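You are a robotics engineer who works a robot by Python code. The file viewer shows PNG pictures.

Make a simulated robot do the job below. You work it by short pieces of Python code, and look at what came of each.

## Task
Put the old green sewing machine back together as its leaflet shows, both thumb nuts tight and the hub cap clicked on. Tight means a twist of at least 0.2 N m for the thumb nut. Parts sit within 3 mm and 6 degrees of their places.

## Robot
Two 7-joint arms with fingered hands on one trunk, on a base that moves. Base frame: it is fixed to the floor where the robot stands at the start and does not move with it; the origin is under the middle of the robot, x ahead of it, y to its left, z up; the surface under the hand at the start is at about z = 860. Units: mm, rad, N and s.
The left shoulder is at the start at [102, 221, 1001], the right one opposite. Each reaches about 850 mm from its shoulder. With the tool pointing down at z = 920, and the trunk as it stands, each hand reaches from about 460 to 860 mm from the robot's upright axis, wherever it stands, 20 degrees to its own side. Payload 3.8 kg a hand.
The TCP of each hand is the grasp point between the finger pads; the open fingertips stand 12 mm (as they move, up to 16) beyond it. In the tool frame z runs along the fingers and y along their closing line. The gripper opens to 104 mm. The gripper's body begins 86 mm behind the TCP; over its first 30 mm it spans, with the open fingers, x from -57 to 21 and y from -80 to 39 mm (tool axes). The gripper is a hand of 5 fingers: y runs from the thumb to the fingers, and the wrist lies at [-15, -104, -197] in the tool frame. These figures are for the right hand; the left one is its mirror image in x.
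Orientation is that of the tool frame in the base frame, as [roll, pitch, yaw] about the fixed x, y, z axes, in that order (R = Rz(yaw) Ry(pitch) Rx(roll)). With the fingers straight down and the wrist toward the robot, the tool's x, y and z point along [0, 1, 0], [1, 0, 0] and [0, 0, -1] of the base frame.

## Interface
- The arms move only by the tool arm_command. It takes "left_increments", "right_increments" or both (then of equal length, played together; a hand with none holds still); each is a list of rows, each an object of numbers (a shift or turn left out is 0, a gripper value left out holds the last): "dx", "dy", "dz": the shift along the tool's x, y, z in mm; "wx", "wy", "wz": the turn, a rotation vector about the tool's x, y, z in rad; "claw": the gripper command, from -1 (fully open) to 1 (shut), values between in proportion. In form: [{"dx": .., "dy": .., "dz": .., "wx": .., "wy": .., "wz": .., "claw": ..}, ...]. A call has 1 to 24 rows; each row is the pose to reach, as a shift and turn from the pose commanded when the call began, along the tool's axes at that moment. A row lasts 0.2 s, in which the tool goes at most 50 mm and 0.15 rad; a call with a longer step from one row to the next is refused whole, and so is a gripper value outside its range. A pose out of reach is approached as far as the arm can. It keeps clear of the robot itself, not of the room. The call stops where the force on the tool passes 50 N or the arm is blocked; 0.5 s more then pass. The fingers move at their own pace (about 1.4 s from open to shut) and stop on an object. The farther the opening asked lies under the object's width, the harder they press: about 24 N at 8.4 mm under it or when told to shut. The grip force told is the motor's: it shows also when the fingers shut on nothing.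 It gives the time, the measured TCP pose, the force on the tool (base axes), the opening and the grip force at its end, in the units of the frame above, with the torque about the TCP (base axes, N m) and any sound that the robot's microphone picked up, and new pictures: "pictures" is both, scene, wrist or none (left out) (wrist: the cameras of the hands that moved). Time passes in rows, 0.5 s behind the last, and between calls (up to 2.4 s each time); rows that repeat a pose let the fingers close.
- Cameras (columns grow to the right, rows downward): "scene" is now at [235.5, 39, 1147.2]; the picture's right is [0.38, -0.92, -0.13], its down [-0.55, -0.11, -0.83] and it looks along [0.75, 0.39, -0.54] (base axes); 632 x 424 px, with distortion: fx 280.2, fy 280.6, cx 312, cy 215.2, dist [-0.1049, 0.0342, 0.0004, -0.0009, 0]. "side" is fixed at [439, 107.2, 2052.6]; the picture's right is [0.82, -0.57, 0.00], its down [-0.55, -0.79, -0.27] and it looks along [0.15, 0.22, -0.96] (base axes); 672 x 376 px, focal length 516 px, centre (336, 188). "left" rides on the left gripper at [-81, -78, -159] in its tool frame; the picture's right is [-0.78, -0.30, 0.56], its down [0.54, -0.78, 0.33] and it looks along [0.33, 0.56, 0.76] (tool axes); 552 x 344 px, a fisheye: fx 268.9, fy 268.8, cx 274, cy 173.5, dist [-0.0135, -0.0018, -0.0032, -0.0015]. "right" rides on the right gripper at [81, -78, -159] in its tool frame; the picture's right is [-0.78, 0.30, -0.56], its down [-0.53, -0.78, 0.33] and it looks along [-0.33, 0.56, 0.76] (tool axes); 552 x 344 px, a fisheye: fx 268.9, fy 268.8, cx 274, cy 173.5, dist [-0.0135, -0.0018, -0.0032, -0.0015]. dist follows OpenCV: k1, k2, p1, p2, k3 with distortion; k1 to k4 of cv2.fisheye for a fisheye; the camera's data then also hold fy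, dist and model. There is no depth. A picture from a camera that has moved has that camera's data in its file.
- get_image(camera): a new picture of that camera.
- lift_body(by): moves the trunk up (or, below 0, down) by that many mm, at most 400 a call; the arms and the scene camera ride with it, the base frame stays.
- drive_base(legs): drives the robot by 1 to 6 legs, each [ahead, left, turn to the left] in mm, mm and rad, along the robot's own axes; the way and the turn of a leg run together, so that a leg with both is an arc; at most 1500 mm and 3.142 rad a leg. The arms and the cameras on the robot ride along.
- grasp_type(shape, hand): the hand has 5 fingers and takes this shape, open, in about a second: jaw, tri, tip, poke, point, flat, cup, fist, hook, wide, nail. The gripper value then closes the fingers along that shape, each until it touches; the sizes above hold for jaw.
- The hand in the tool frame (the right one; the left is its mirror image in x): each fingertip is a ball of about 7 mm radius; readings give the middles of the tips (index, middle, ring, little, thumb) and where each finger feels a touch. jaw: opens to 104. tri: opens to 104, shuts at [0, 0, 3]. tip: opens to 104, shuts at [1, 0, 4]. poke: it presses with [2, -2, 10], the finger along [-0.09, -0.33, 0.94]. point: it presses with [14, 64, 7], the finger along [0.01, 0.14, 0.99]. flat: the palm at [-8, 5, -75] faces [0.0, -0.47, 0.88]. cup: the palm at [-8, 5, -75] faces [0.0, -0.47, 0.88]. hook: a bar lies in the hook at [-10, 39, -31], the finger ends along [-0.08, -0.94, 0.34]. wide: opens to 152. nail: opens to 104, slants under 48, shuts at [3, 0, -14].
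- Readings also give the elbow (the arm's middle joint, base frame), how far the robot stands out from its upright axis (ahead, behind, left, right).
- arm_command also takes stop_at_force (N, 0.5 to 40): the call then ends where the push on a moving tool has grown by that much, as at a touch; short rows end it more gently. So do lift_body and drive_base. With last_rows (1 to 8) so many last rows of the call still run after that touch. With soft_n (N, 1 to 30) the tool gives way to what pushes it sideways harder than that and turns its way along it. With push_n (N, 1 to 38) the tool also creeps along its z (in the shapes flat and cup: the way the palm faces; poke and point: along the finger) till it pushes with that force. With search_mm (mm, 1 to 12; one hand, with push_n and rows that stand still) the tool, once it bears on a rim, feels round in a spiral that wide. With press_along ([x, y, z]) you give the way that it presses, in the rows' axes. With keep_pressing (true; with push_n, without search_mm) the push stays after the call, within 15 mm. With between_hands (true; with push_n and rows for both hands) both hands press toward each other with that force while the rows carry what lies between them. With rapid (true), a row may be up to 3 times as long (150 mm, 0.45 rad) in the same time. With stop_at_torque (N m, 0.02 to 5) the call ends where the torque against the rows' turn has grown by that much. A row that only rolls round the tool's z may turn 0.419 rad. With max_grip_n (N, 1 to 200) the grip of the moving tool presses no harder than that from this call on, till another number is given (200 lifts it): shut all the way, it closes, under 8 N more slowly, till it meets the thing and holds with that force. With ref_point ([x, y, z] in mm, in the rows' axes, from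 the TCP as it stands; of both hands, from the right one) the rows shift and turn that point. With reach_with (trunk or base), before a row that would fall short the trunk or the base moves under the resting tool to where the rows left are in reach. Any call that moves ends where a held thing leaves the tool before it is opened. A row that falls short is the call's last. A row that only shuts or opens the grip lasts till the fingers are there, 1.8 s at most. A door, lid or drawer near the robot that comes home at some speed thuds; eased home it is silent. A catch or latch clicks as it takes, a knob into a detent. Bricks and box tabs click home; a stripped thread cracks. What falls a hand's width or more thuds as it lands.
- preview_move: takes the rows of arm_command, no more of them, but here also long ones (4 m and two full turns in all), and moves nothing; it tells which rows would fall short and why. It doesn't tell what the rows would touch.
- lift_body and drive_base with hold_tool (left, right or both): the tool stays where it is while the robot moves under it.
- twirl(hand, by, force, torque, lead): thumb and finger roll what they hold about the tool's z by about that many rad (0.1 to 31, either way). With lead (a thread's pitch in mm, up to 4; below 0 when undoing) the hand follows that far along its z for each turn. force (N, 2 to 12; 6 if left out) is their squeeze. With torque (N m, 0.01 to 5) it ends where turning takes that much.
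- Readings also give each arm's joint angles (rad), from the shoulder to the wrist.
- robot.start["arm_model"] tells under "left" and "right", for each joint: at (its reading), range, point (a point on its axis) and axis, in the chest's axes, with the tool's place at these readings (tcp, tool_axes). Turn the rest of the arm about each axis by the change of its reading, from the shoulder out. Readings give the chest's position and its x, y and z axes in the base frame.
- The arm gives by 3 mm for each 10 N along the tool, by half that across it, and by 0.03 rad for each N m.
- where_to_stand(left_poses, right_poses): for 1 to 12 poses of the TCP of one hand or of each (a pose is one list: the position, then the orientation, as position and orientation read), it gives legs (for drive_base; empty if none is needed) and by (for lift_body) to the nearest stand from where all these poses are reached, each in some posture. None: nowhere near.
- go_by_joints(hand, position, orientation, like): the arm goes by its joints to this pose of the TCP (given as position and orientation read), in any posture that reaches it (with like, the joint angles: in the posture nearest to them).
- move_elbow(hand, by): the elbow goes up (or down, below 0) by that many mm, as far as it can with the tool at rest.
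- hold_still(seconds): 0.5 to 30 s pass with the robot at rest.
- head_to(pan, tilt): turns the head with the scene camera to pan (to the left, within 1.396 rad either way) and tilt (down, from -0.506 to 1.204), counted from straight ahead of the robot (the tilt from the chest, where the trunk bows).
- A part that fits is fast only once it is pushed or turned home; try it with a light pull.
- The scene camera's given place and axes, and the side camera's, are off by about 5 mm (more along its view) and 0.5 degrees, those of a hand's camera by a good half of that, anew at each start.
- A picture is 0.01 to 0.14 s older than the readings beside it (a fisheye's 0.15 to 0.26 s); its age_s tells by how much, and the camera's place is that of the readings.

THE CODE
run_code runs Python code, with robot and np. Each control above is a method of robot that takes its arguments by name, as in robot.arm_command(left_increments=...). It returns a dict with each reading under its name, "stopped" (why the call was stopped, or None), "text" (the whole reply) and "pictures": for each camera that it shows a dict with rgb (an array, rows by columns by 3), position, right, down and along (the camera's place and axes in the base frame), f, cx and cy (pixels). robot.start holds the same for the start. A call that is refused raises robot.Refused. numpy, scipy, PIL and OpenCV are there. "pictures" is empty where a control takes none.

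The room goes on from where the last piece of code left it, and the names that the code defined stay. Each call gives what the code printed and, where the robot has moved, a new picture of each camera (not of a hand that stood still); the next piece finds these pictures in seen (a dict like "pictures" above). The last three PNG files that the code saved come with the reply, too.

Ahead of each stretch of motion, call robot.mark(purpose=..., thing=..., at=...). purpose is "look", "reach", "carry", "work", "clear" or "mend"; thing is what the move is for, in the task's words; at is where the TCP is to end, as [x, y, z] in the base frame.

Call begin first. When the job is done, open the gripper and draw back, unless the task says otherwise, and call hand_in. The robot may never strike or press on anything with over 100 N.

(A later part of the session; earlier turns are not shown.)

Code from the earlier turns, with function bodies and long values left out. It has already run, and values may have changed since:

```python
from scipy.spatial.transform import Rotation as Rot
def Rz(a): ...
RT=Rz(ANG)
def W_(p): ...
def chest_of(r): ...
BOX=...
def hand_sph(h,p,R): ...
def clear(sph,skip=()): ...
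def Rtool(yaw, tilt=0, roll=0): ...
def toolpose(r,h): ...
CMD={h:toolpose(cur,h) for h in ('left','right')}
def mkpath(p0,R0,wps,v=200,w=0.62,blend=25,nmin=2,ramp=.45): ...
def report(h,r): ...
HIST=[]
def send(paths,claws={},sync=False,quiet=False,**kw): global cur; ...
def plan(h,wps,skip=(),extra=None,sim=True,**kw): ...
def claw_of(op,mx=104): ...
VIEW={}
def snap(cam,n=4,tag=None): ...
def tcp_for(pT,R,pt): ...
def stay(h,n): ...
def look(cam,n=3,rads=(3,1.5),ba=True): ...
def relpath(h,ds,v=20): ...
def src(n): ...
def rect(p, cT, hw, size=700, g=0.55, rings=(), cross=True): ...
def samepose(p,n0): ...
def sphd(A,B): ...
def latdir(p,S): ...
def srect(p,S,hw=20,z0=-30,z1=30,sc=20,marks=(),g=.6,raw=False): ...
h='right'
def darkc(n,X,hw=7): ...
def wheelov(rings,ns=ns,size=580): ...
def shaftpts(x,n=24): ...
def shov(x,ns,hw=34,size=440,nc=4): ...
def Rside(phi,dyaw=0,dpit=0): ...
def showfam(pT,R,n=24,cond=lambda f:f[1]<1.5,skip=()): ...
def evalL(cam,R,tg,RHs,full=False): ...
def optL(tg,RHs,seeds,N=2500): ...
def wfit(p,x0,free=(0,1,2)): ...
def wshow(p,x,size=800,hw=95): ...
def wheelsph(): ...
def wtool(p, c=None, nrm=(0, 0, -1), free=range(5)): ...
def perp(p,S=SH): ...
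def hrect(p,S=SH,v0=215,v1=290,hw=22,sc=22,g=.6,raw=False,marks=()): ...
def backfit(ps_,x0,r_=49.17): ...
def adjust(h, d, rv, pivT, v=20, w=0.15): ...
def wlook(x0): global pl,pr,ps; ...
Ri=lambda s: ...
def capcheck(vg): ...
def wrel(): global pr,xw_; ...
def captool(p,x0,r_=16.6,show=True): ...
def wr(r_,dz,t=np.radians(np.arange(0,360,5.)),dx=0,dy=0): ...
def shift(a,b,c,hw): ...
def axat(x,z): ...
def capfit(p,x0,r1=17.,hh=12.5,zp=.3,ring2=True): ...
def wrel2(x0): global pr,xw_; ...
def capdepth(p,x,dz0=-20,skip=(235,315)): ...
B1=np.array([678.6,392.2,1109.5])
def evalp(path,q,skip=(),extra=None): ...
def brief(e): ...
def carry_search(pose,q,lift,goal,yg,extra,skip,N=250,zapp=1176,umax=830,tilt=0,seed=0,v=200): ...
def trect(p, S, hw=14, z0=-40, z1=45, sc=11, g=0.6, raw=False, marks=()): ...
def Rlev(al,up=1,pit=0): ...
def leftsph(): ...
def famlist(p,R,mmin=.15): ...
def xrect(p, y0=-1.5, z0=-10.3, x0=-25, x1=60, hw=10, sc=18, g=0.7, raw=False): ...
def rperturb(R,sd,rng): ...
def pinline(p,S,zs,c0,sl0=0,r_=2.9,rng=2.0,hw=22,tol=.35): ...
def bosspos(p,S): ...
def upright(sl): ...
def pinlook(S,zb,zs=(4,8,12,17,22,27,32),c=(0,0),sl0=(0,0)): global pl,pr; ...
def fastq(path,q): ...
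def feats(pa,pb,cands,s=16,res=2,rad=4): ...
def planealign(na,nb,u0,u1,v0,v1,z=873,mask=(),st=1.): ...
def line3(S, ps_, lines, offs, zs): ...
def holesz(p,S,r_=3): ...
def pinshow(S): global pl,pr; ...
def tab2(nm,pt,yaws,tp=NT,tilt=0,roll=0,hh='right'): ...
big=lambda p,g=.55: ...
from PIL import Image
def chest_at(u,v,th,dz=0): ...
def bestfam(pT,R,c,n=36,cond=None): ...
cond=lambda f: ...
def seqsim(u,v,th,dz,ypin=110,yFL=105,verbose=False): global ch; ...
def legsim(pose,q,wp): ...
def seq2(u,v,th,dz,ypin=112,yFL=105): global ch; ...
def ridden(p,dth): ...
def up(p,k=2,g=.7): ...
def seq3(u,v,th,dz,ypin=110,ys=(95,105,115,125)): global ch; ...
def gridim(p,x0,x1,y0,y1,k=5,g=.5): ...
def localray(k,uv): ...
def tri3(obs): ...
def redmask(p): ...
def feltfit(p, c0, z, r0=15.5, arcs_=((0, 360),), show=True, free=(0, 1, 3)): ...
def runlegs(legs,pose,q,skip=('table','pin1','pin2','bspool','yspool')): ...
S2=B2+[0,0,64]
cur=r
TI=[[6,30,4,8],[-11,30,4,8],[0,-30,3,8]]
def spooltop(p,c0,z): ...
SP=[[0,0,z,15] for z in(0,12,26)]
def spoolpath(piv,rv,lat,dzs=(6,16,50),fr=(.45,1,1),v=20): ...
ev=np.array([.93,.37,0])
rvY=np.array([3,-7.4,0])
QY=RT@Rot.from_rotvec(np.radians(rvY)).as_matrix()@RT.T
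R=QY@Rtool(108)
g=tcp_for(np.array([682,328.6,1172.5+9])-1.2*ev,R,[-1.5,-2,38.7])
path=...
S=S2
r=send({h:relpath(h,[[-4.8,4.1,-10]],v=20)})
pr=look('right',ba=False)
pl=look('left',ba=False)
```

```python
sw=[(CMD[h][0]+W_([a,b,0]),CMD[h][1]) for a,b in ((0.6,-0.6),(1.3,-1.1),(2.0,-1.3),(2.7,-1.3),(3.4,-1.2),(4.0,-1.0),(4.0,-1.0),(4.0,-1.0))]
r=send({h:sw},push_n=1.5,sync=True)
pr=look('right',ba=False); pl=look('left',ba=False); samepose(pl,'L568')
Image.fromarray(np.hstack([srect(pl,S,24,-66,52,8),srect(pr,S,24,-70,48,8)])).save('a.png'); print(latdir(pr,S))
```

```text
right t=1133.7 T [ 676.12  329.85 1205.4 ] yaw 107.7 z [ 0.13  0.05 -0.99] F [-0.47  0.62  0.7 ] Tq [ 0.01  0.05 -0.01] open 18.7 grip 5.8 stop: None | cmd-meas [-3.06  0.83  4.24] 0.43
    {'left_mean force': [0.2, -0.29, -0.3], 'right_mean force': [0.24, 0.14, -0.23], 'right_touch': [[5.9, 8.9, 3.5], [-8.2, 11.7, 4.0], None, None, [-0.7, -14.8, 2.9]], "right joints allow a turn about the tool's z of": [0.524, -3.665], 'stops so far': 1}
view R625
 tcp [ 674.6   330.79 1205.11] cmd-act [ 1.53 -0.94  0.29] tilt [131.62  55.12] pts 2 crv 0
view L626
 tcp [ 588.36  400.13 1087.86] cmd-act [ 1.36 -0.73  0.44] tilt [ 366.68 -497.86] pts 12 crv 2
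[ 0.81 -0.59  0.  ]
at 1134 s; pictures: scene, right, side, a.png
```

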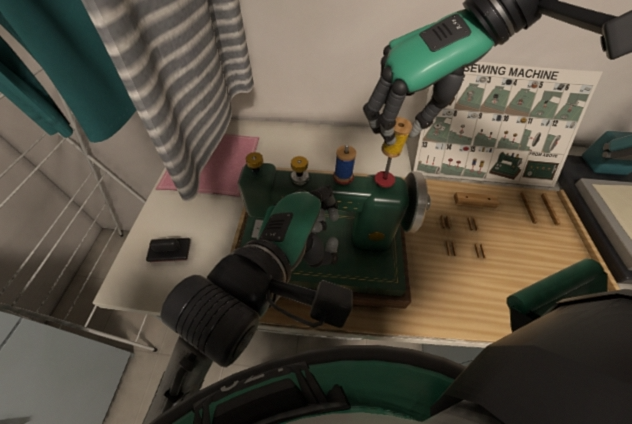

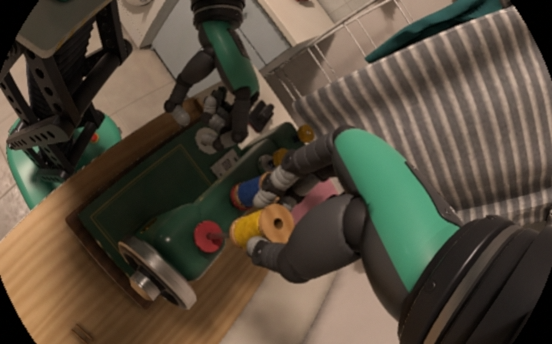

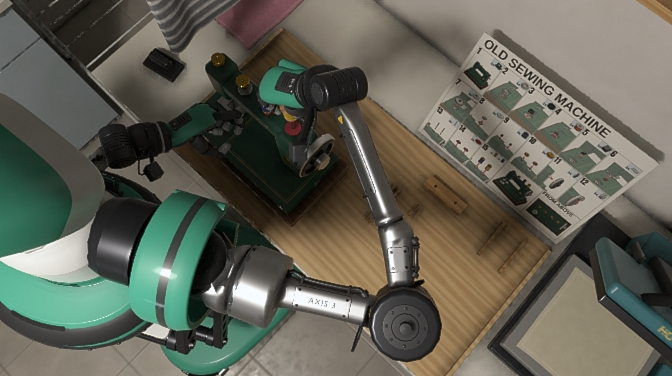

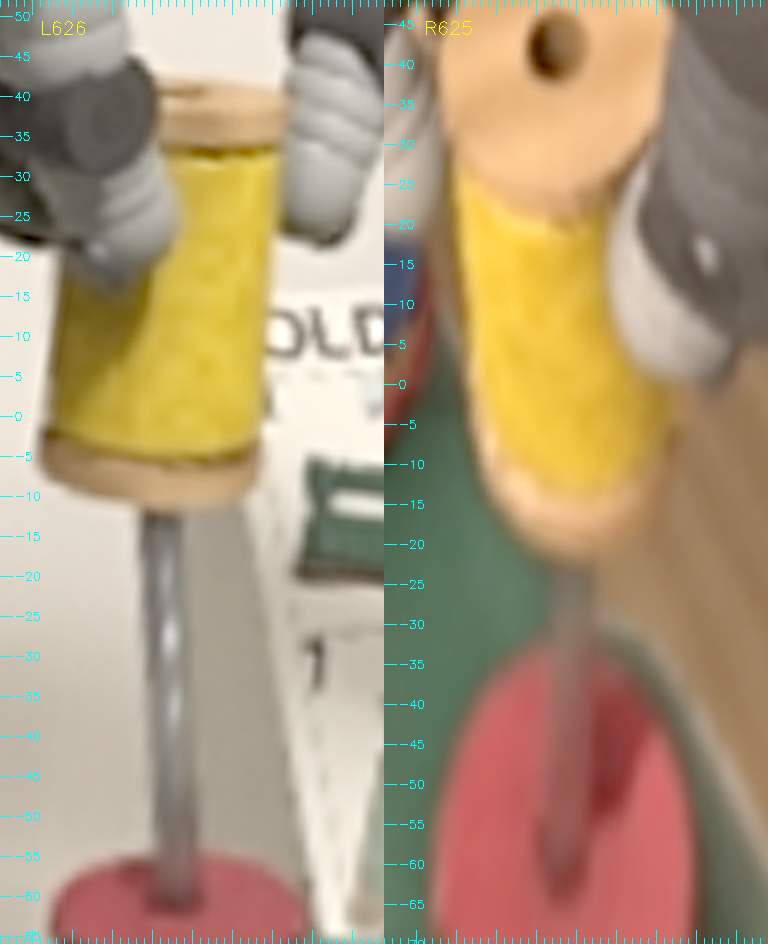

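```python
rv=np.degrees((Rot.from_rotvec(np.radians([0,0,12]))*Rot.from_rotvec(np.radians([-2.5,5.6,0]))).as_rotvec())
p0,R0=CMD[h]; c=W_([683,330.5,1166]); wps=[]
for dz,f,yw in ((6,.5,3),(16,1,8),(45,1,12)):
    Q=RT@Rz(np.radians(yw))@Rot.from_rotvec(np.radians([-2.5,5.6,0])).as_matrix()@RT.T; wps.append((c+Q@(p0-c)+W_([-4.6*f,-2.8*f,-dz]),Q@R0))
path=mkpath(p0,R0,wps,v=22,w=.2,blend=3,ramp=.25)
BOX['bspool']=([664,379,1110],[693,408,1161])
e=evalp(path,np.array(cur['right_joint angles']),('pin2','boss2')); print(brief(e),sphd(hand_sph(h,*path[-1]),leftsph()))
r=send({h:path},stop_at_force=2.2)
pr=look('right',ba=False); pl=look('left',ba=False); samepose(pl,'L568')
Image.fromarray(np.hstack([srect(pl,S,70,-80,30,8),srect(pr,S,24,-90,20,8)])).save('a.png'); print(latdir(pr,S))
```

```text
{'Q': [1.44, 1.53, -1.31, 2.16, -0.97, 1.3, 2.08], 'ok': True, 'mg': 0.24, 'ca': 182.6, 'stp': 0.04, 'hc': (33.5, 'pin1', 16), 'q2': 1.63, 'n': 14} 69.63700505645676
right t=1137.2 T [ 672.6   329.21 1160.  ] yaw 119.7 z [ 0.03  0.01 -1.  ] F [-0.03  0.31  0.5 ] Tq [-0.02  0.   -0.01] open 18.4 grip 6.0 stop: None | cmd-meas [ 2.65 -1.08  0.87] 0.27
    {'right_touch': [[5.4, 7.8, 4.2], [-8.4, 11.3, 4.3], None, None, [-1.1, -14.8, 3.0]], "right joints allow a turn about the tool's z of": [0.698, -3.491], 'stops so far': 1}
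view R627
 tcp [ 672.64  328.97 1160.  ] cmd-act [ 2.61 -0.84  0.88] tilt [28.95 15.45] pts 3 crv 0
view L628
 tcp [ 588.36  400.11 1087.86] cmd-act [ 1.35 -0.71  0.44] tilt [ 366.71 -497.85] pts 11 crv 3
[ 0.94 -0.35  0.  ]
at 1137 s; pictures: scene, right, side, a.png
```

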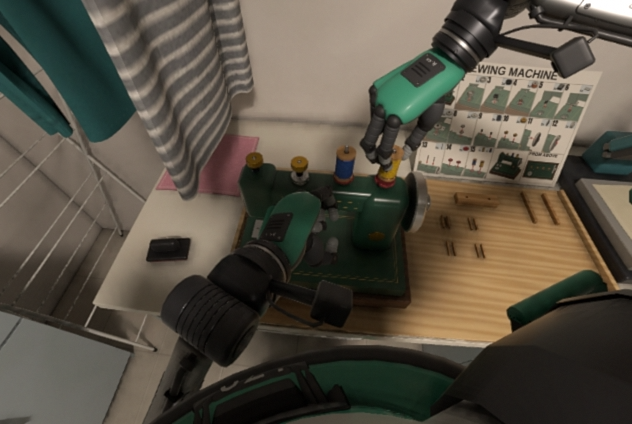

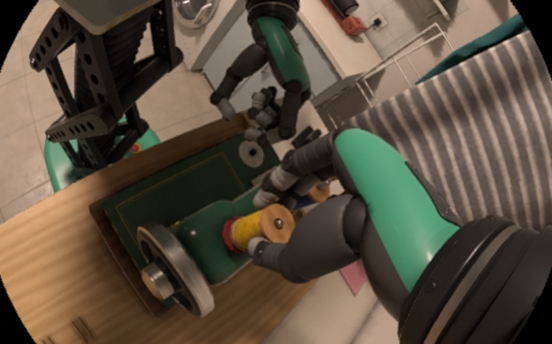

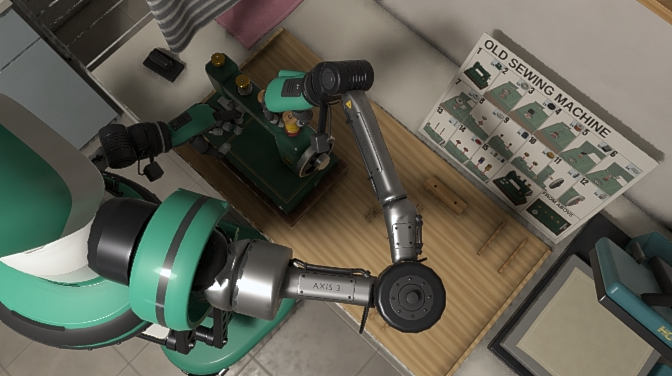

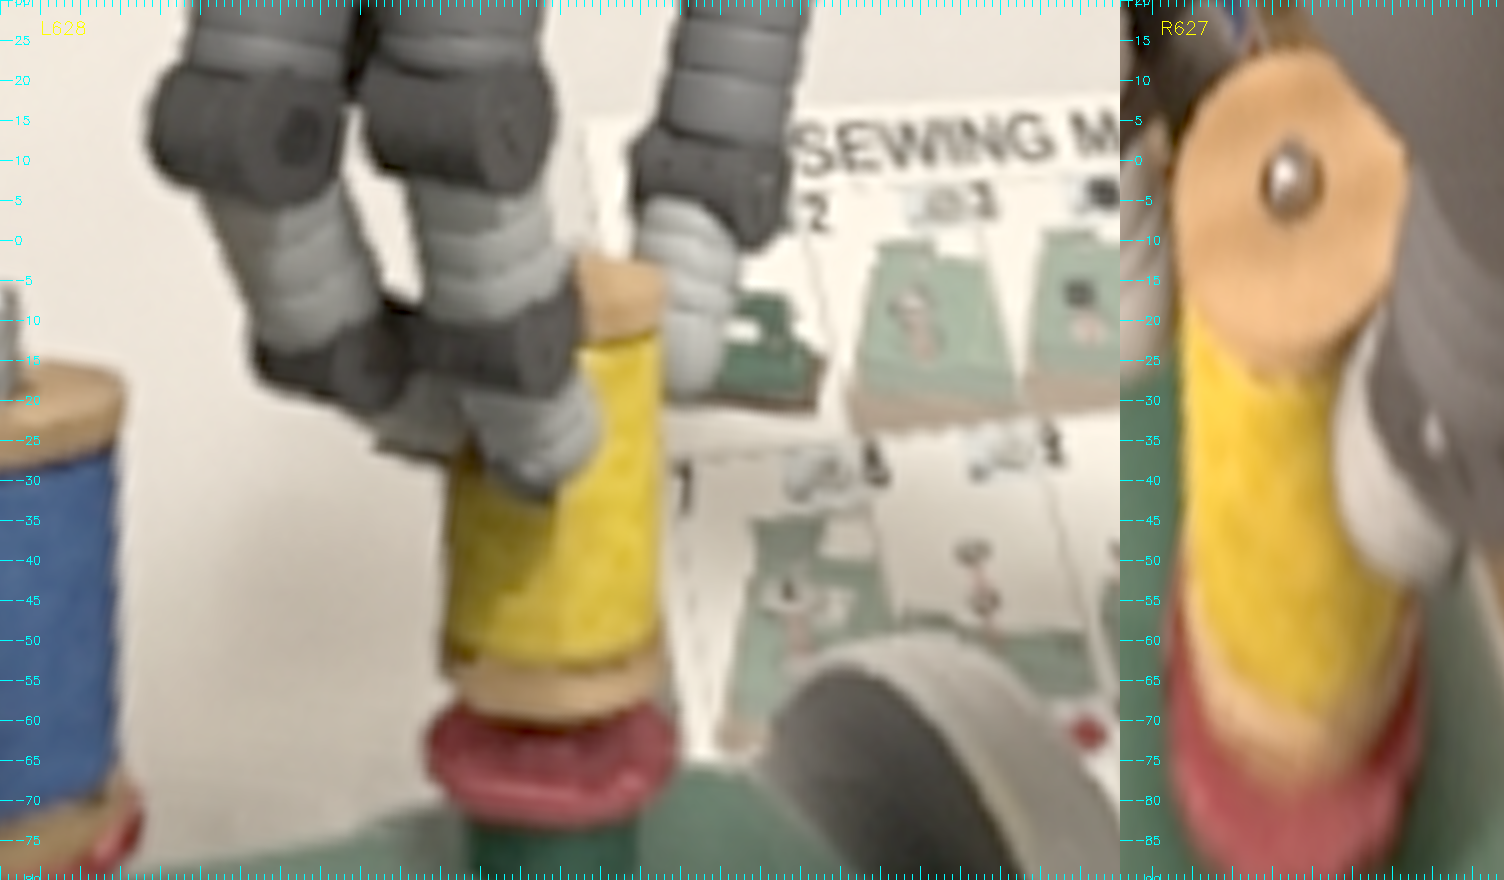

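```python
r=send({h:[(CMD[h][0]+W_([0,0,-z]),CMD[h][1]) for z in (3,5.5,7.5,9.5,11.5,13.5)]},stop_at_force=2.2)
pr=look('right',ba=False); pl=look('left',ba=False); samepose(pl,'L568')
Image.fromarray(np.hstack([srect(pl,S,70,-80,30,8),srect(pr,S,24,-90,20,8)])).save('a.png'); print(r['right_fingertips'])
```

```text
right t=1138.9 T [ 674.64  327.82 1151.6 ] yaw 119.7 z [ 0.03  0.01 -1.  ] F [-0.5 -0.4  1.2] Tq [-0.01 -0.01 -0.01] open 18.9 grip 6.0 stop: stopped in row 6 (right hand): the force on the tool changed by as much as was asked; the commanded pose now lies on the row's line, as far along as the tool got | cmd-meas [ 0.6   0.31 -4.23] 0.27
    {'right_touch': [[6.1, 7.2, 3.7], [-7.9, 11.4, 3.7], None, None, [-1.2, -14.8, 2.9]], "right joints allow a turn about the tool's z of": [0.698, -3.491], 'stops so far': 1, 'stopped in row 6 (right hand)': "the force on the tool changed by as much as was asked; the commanded pose now lies on the row's line, as far along as the tool got"}
view R629
 tcp [ 673.62  327.98 1151.62] cmd-act [ 1.02 -0.16 -0.02] tilt [29.34 15.48] pts 2 crv 0
view L630
 tcp [ 588.25  400.05 1087.83] cmd-act [ 1.47 -0.66  0.47] tilt [ 366.62 -498.37] pts 11 crv 2
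[[9.0, 12.8, 4.2], [-8.6, 15.2, 4.1], [-24.6, -5.1, -64.7], [-36.9, -6.2, -71.0], [0.9, -20.5, 2.9]]
at 1139 s; pictures: scene, right, side, a.png
```

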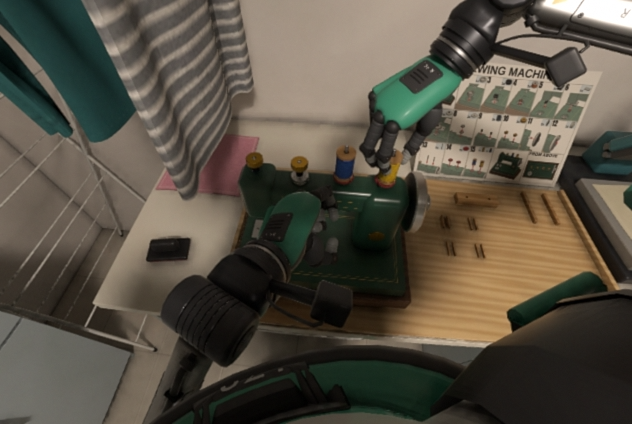

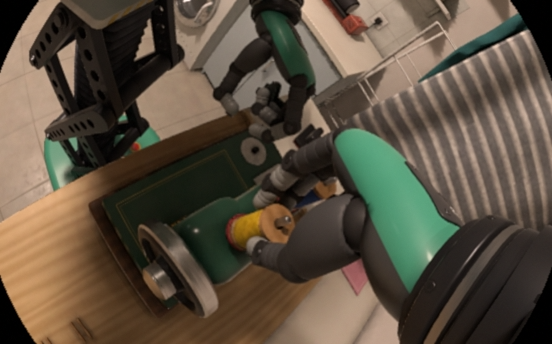

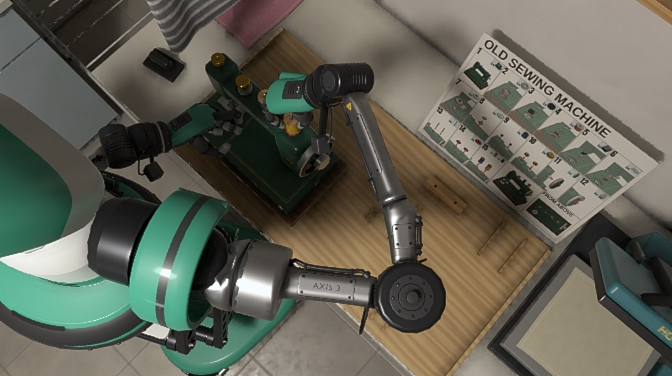

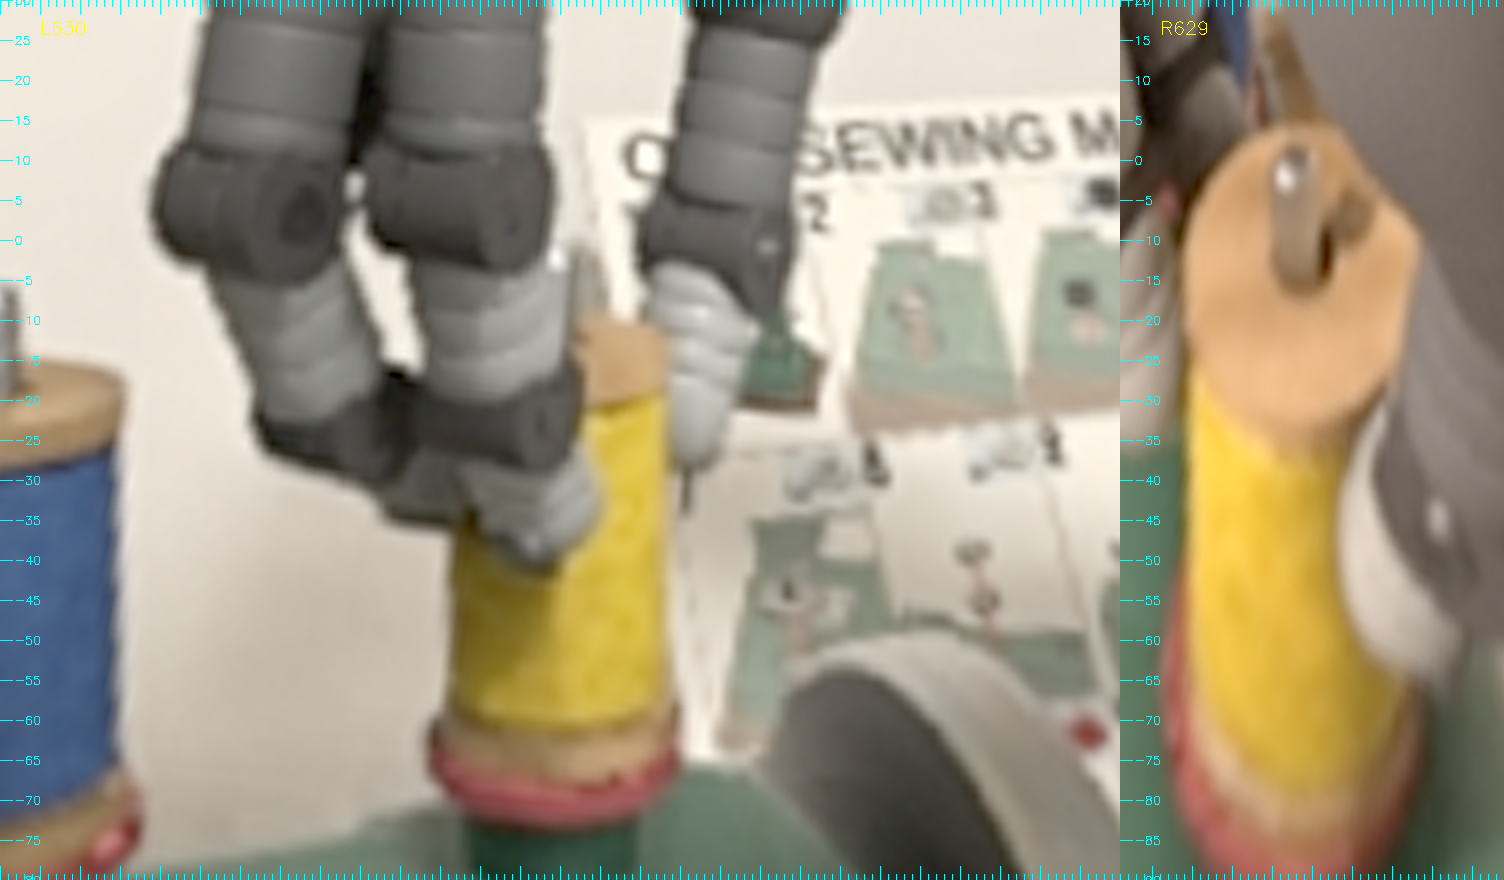

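```python
robot.mark(purpose='clear',thing='yellow spool',at=(CMD[h][0]+[0,0,65]).round().tolist())
r=send({h:stay(h,2)},{h:claw_of(39)}); print(r.get('right_touch'))
r=send({h:mkpath(*CMD[h],[(CMD[h][0]+[0,0,65],None)],v=80)}); print(r.get('right_touch'),r.get('heard'))
pl=look('left',ba=False); samepose(pl,'L568'); pr=look('right',ba=False); S1=B1+[0,0,64]
Image.fromarray(np.hstack([srect(pl,S1,24,-85,10,9),srect(pl,S2,24,-85,10,9),srect(pr,S1,24,-85,10,9),srect(pr,S2,24,-85,10,9)])).save('a.png')
Image.fromarray(up(pl,3)).save('l.png'); Image.fromarray(up(pr,3)).save('r.png')
```

```text
right t=1140.8 T [ 674.78  328.   1151.3 ] yaw 119.7 z [ 0.03  0.01 -1.  ] F [ 0.1  -0.02 -0.5 ] Tq [ 0.06 -0.01  0.02] open 38.1 grip 0.0 stop: None | cmd-meas [-0.14 -0.17  0.3 ] 0.0
    {'left_mean force': [-0.05, 0.14, 0.1], 'right_mean force': [0.21, -0.04, 0.38], "right joints allow a turn about the tool's z of": [0.698, -3.491], 'stops so far': 1}
None
right t=1142.5 T [ 674.63  328.24 1218.1 ] yaw 119.6 z [ 0.03  0.02 -1.  ] F [-0.63 -0.06 -0.2 ] Tq [0.02 0.01 0.03] open 38.1 grip 0.1 stop: None | cmd-meas [ 0.01 -0.41 -1.5 ] 0.14
    {"right joints allow a turn about the tool's z of": [0.698, -3.665], 'stops so far': 1}
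None None
view L631
 tcp [ 588.36  400.13 1087.86] cmd-act [ 1.36 -0.74  0.44] tilt [ 366.44 -498.32] pts 12 crv 2
view R632
 tcp [ 674.07  328.91 1217.52] cmd-act [ 0.57 -1.08 -0.92] tilt [28.93 16.48] pts 2 crv 0
at 1143 s; pictures: scene, right, side, a.png, l.png, r.png
```

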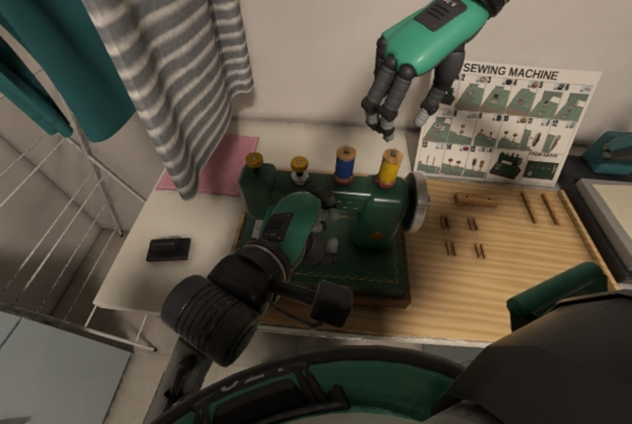

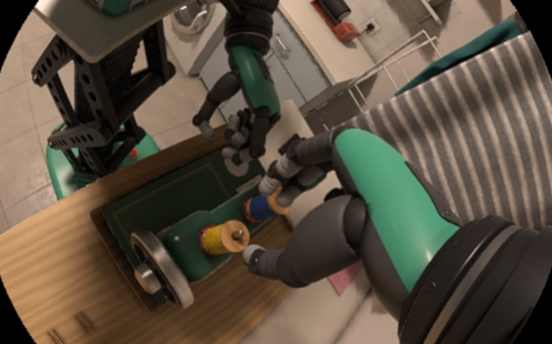

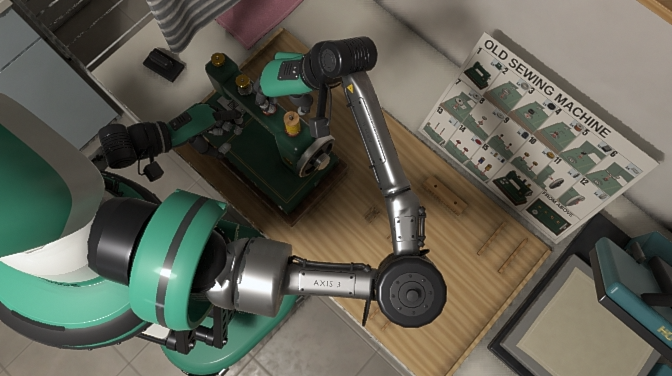

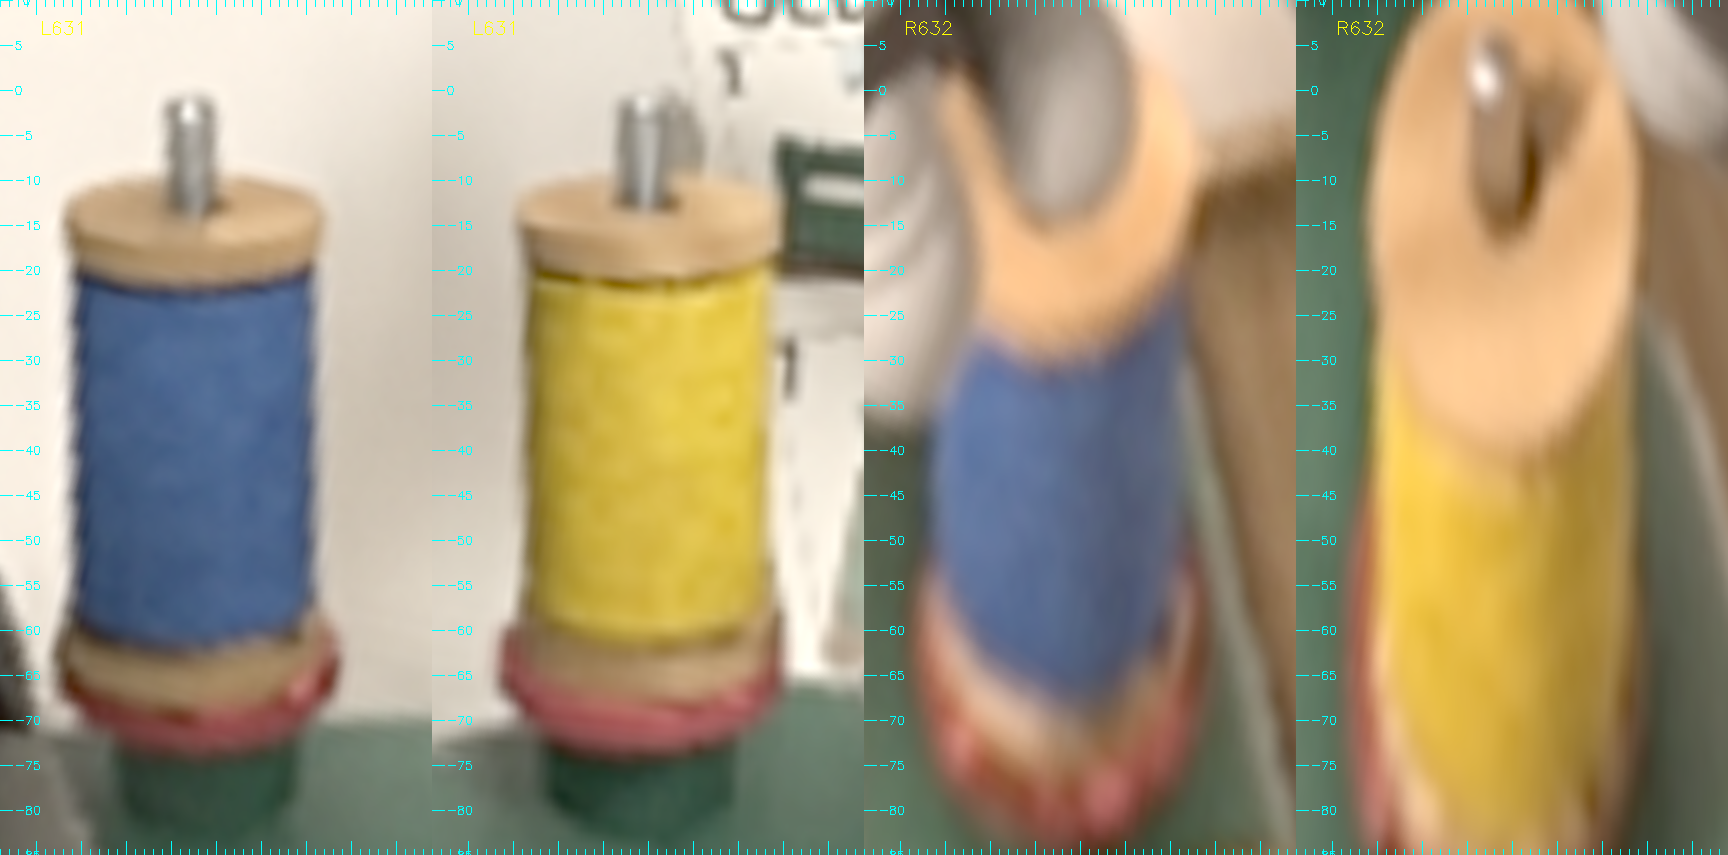

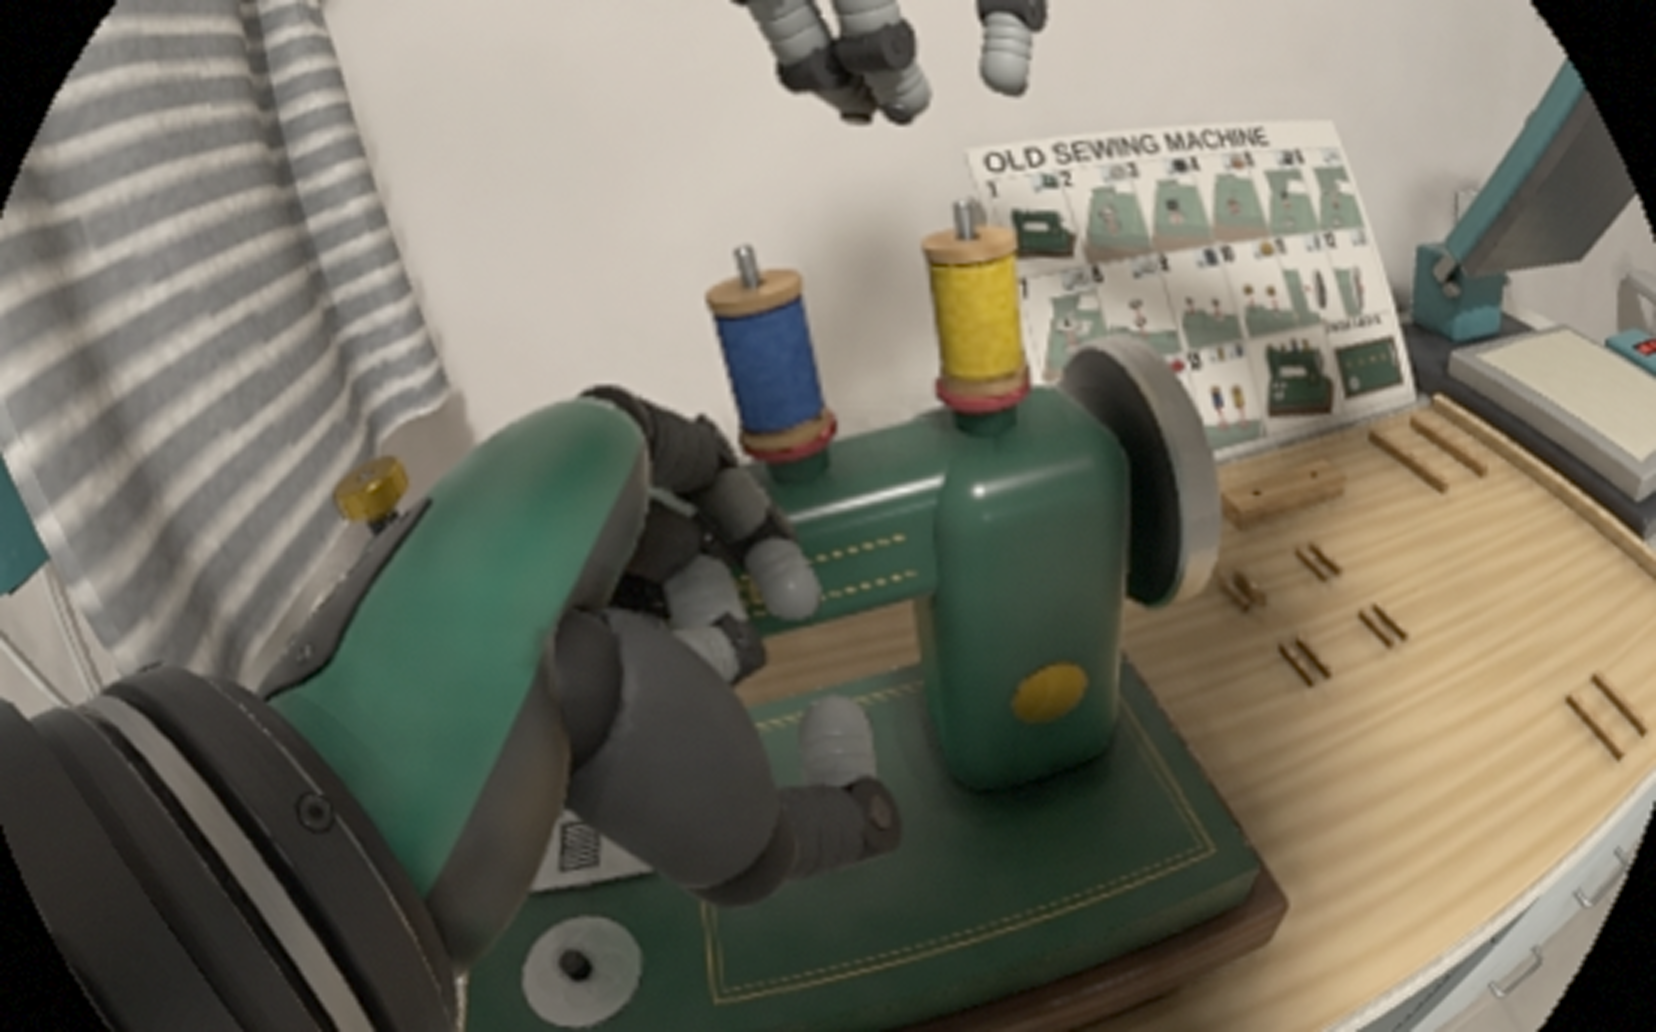

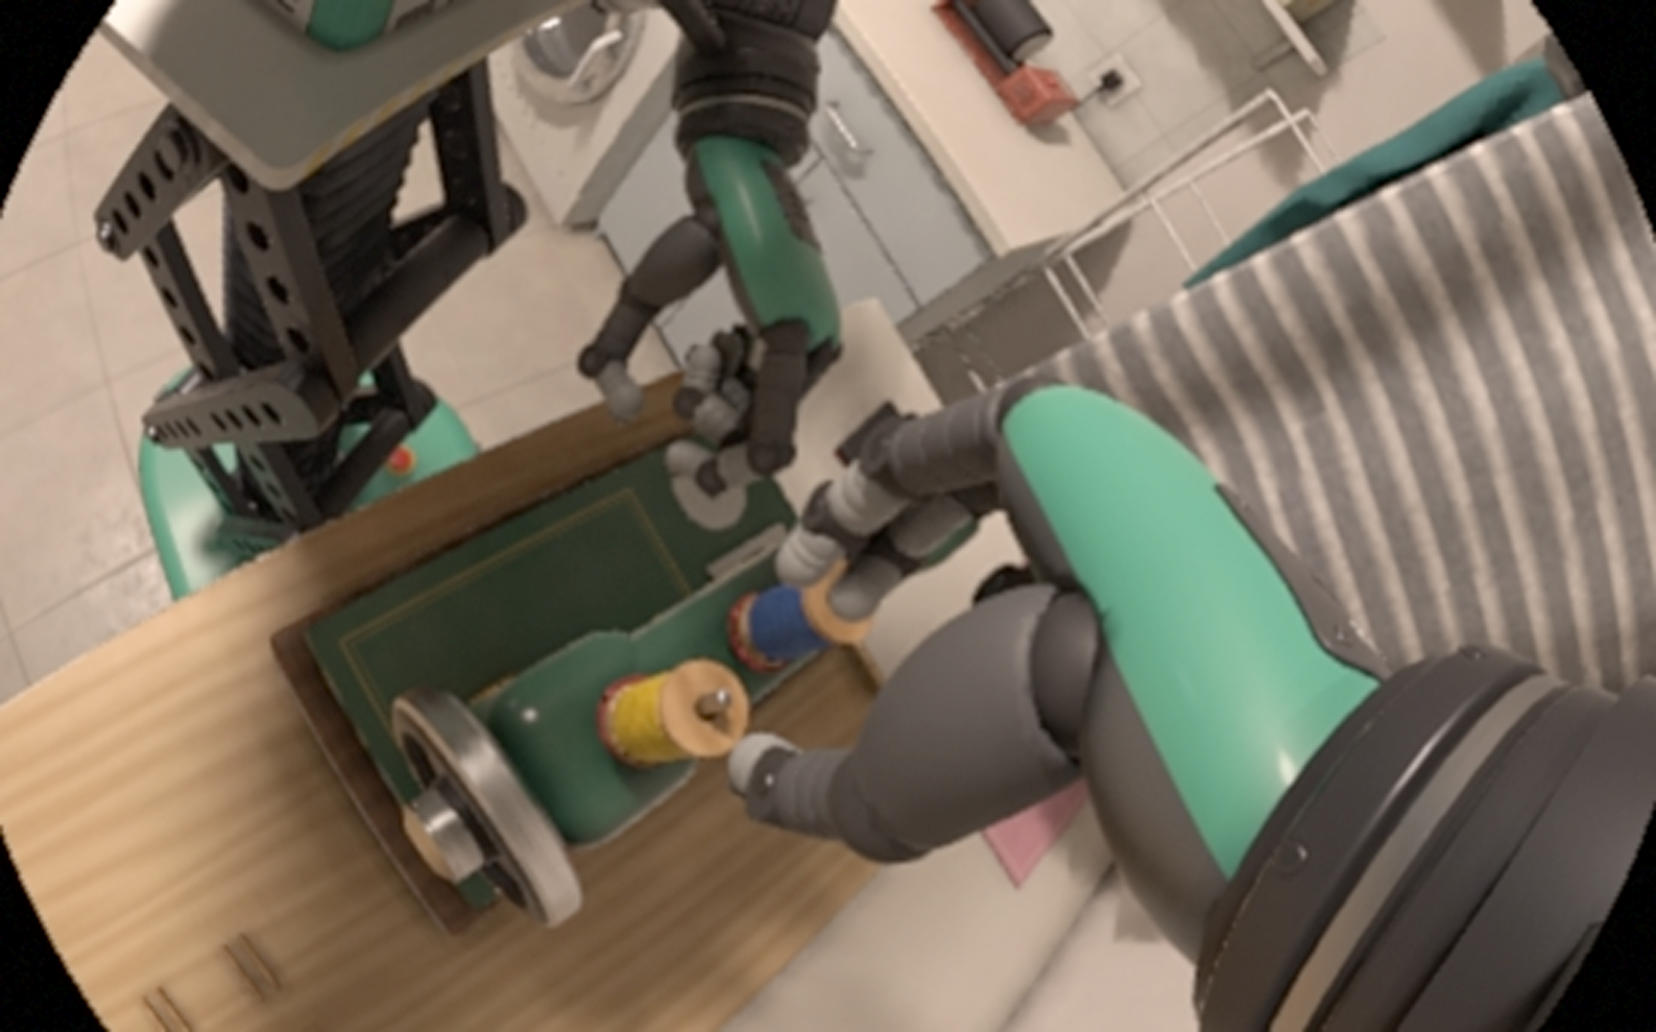

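```python
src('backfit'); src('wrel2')
for k in ('L556','L563','L568',pl['name']):
    try: print(k,backfit([VIEW[k]],[678.5,279,1062,0,0])[0])
    except Exception as ex: print(k,ex)
pd=snap('side')
Image.fromarray(np.hstack([rect(VIEW[k],[679,275,1062],70,size=560) for k in('R558',pr['name'],pd['name'])])).save('a.png')
```

```text
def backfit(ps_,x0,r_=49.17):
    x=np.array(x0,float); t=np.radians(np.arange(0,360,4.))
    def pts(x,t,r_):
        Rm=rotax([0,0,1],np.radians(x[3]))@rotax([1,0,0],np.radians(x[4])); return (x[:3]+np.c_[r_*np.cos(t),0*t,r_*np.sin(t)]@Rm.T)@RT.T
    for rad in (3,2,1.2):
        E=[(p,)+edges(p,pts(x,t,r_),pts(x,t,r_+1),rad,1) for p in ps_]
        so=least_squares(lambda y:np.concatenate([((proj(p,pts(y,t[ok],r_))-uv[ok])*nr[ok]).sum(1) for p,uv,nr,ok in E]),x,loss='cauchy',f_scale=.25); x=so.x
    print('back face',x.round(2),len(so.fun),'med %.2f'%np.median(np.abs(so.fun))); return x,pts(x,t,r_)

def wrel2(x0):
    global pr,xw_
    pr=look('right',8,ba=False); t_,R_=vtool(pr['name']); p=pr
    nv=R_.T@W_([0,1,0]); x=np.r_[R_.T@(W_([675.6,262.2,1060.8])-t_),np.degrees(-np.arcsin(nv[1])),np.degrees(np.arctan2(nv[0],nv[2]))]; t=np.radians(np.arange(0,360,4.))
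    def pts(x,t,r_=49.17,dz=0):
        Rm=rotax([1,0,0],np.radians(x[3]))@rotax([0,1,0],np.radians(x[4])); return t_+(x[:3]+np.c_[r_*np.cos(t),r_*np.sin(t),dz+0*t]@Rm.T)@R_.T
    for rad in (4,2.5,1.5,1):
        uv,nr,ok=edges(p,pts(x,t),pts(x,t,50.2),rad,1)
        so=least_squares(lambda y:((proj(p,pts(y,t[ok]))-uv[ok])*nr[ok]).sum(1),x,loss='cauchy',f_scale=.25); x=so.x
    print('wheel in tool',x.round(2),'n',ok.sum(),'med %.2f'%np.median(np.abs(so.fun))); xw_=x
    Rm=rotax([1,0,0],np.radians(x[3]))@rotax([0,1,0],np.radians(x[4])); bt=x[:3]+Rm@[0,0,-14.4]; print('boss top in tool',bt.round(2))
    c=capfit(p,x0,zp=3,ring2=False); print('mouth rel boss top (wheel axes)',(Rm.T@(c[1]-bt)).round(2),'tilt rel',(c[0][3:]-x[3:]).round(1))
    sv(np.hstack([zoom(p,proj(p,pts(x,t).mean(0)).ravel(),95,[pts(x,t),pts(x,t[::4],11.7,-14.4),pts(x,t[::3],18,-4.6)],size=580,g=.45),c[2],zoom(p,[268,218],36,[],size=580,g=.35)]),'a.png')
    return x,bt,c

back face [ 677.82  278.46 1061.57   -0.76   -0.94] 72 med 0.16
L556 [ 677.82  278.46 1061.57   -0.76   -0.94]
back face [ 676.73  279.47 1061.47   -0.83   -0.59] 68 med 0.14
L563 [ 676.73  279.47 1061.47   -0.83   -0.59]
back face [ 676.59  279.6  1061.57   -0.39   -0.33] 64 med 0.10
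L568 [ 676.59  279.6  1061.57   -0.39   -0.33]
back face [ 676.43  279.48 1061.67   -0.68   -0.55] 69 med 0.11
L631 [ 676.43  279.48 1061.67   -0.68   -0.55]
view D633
at 1143 s; pictures: a.png
```

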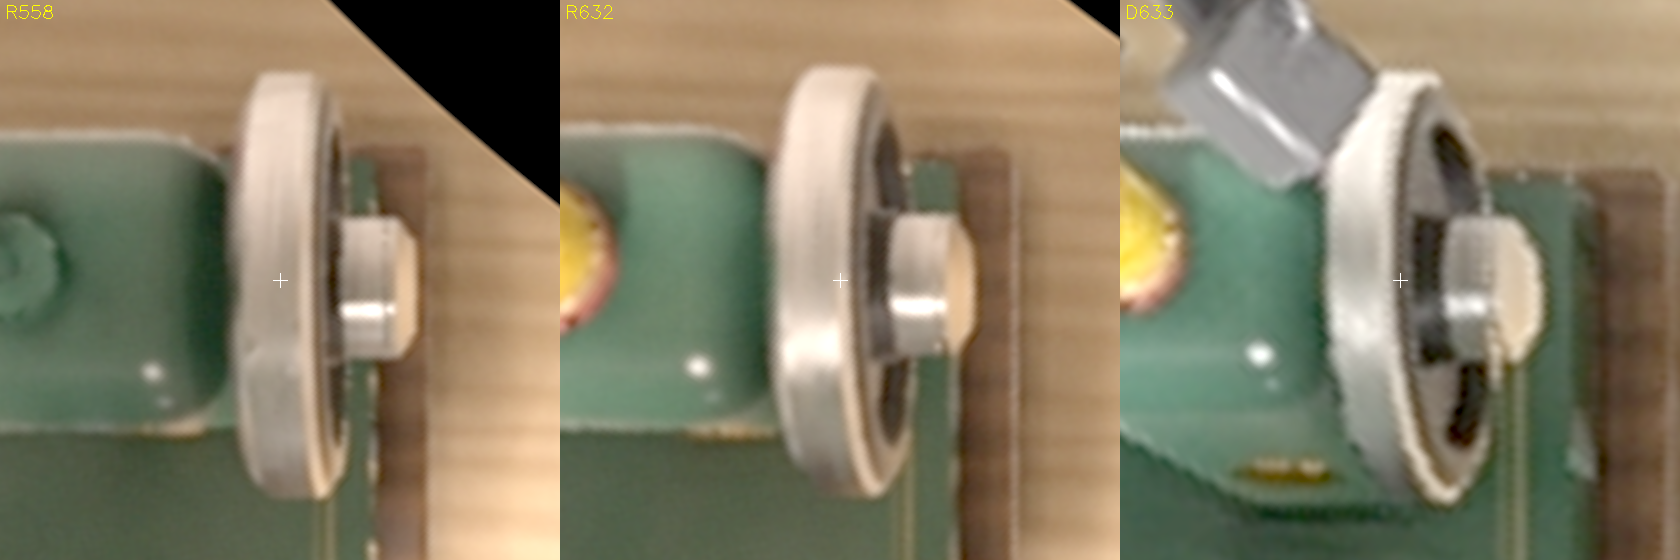

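```python
pL,RL=CMD['left']
pathL=plan('left',[([480,600,1075],Rz(np.radians(35))@RL)],v=160)
pathR=plan(h,[([690,230,1235],Rtool(105)),([620,20,1170],Rtool(60))],extra=TI,v=200,blend=30)
for hh,pa in (('left',pathL),('right',pathR)): print(hh,clear(hand_sph(hh,*pa[-1])))
```

```text
sim left rows 10 ik False hand (47.0, 'bspool', 15, 0) arm (114.6, 'shirt', 3, 5) jmargin 0.01 elbow [ 435.  783. 1312.] q [ 1.64  0.24 -2.56  2.5  -0.06 -2.    2.99]
 preview: left hand would fall short: row 3, 4, 5, 6, 7, 8, 9, 10 (row 3: joint 4 at its end (1 is at the shoulder); short by 19.0 mm and 0.052 rad; no clear posture reaches the last pose from here; it does with the base -141.0 mm ahead and 141.0 to the left; it does with the tool turned by [0.279, -0.367, 0.244] rad about the base axes; with reach_with the robot looks for a place from which the rows are in
 sim right rows 12 ik True hand (36.7, 'pin2', 29, 1) arm (232.0, 'pin2', 11, 0) jmargin 0.01 elbow [ 293.  -43. 1211.] q [ 2.09  2.56 -1.51  2.15 -1.2   1.71  2.26]
 preview: every row is in reach
left (135.6, 'shirt', 15)
right (201.4, 'wheel', 15)
at 1143 s; pictures: scene, side
```

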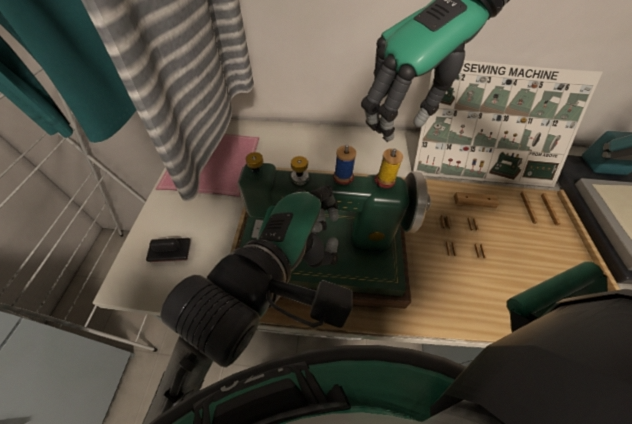

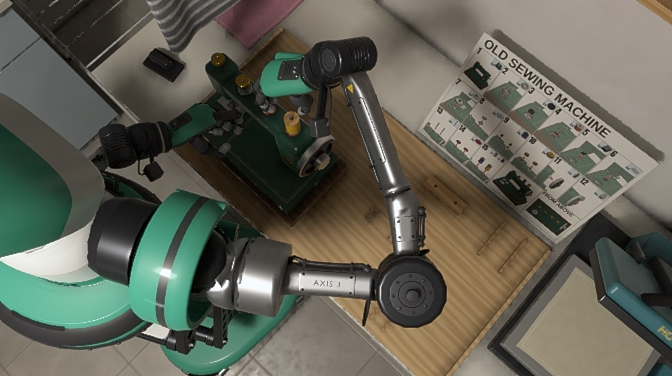

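```python
b=cur['robot x, y, heading']; back=-200*np.array([np.cos(b[2]),np.sin(b[2]),0])
cl=min(clear(np.c_[Sx[:,:3]+back*s,Sx[:,3]])[:2] for s in np.linspace(0,1,9) for Sx in (leftsph(),hand_sph(h,*CMD[h]))); print(cl)
robot.mark(purpose='clear',thing='sewing machine',at=(CMD[h][0]+back).round().tolist())
r=robot.drive_base(legs=[[-200,0,0]]); cur=r; HIST.append(r); ch=chest_of(cur)
for hh in('left','right'): CMD[hh]=toolpose(cur,hh); report(hh,cur)
if not r['stopped']:
    r=send({'left':stay('left',1),h:stay(h,1)},{'left':-1.0,h:-1.0})
ps=look('scene',ba=False); pd=snap('side'); pl=look('left',ba=False)
Image.fromarray(up(ps,2.5)).save('s.png'); Image.fromarray(rect(pd,[700,250,1000],420,size=1100,g=.7,cross=False)[200:900]).save('d.png'); Image.fromarray(up(pl,3)).save('l.png')
```

```text
(43.6, 'bspool')
left t=1144.8 T [ 410.77  314.27 1089.5 ] yaw 3.9 z [ 0.37 -0.5  -0.79] F [ 0.2   0.88 -0.6 ] Tq [0.06 0.02 0.01] open 23.1 grip 0.0 stop: None | cmd-meas [0. 0. 0.] 0.0
    {'stops so far': 1}
right t=1144.8 T [ 497.06  244.51 1218.2 ] yaw 119.7 z [ 0.03  0.01 -1.  ] F [ 0.47  0.71 -0.2 ] Tq [-0.   -0.02  0.02] open 38.1 grip 0.2 stop: None | cmd-meas [0. 0. 0.] 0.0
    {'stops so far': 1}
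left t=1149.9 T [ 410.89  314.35 1089.5 ] yaw 3.9 z [ 0.37 -0.5  -0.79] F [ 0.26 -0.67  0.3 ] Tq [-0.01  0.01  0.02] open 96.9 grip 0.2 stop: None | cmd-meas [-0.12 -0.08  0.  ] 0.0
    {'left_mean force': [-0.01, 0.06, -0.07], 'right_mean force': [-0.06, -0.01, 0.02], "left joints allow a turn about the tool's z of": [6.283, 0.0], "right joints allow a turn about the tool's z of": [0.698, -3.665], 'stops so far': 1}
right t=1149.9 T [ 497.25  244.47 1218.3 ] yaw 119.7 z [ 0.03  0.01 -1.  ] F [ 0.62 -0.45 -0.8 ] Tq [-0.03 -0.02  0.04] open 97.5 grip 0.1 stop: None | cmd-meas [-0.2   0.04 -0.1 ] 0.0
    {'left_mean force': [-0.01, 0.06, -0.07], 'right_mean force': [-0.06, -0.01, 0.02], "left joints allow a turn about the tool's z of": [6.283, 0.0], "right joints allow a turn about the tool's z of": [0.698, -3.665], 'stops so far': 1}
view S634
view D635
view L636
 tcp [ 411.06  313.92 1089.28] cmd-act [-0.28  0.35  0.22] tilt [ 367.54 -497.98] pts 16 crv 0
at 1153 s; pictures: scene, right, left, side, s.png, d.png, l.png
```

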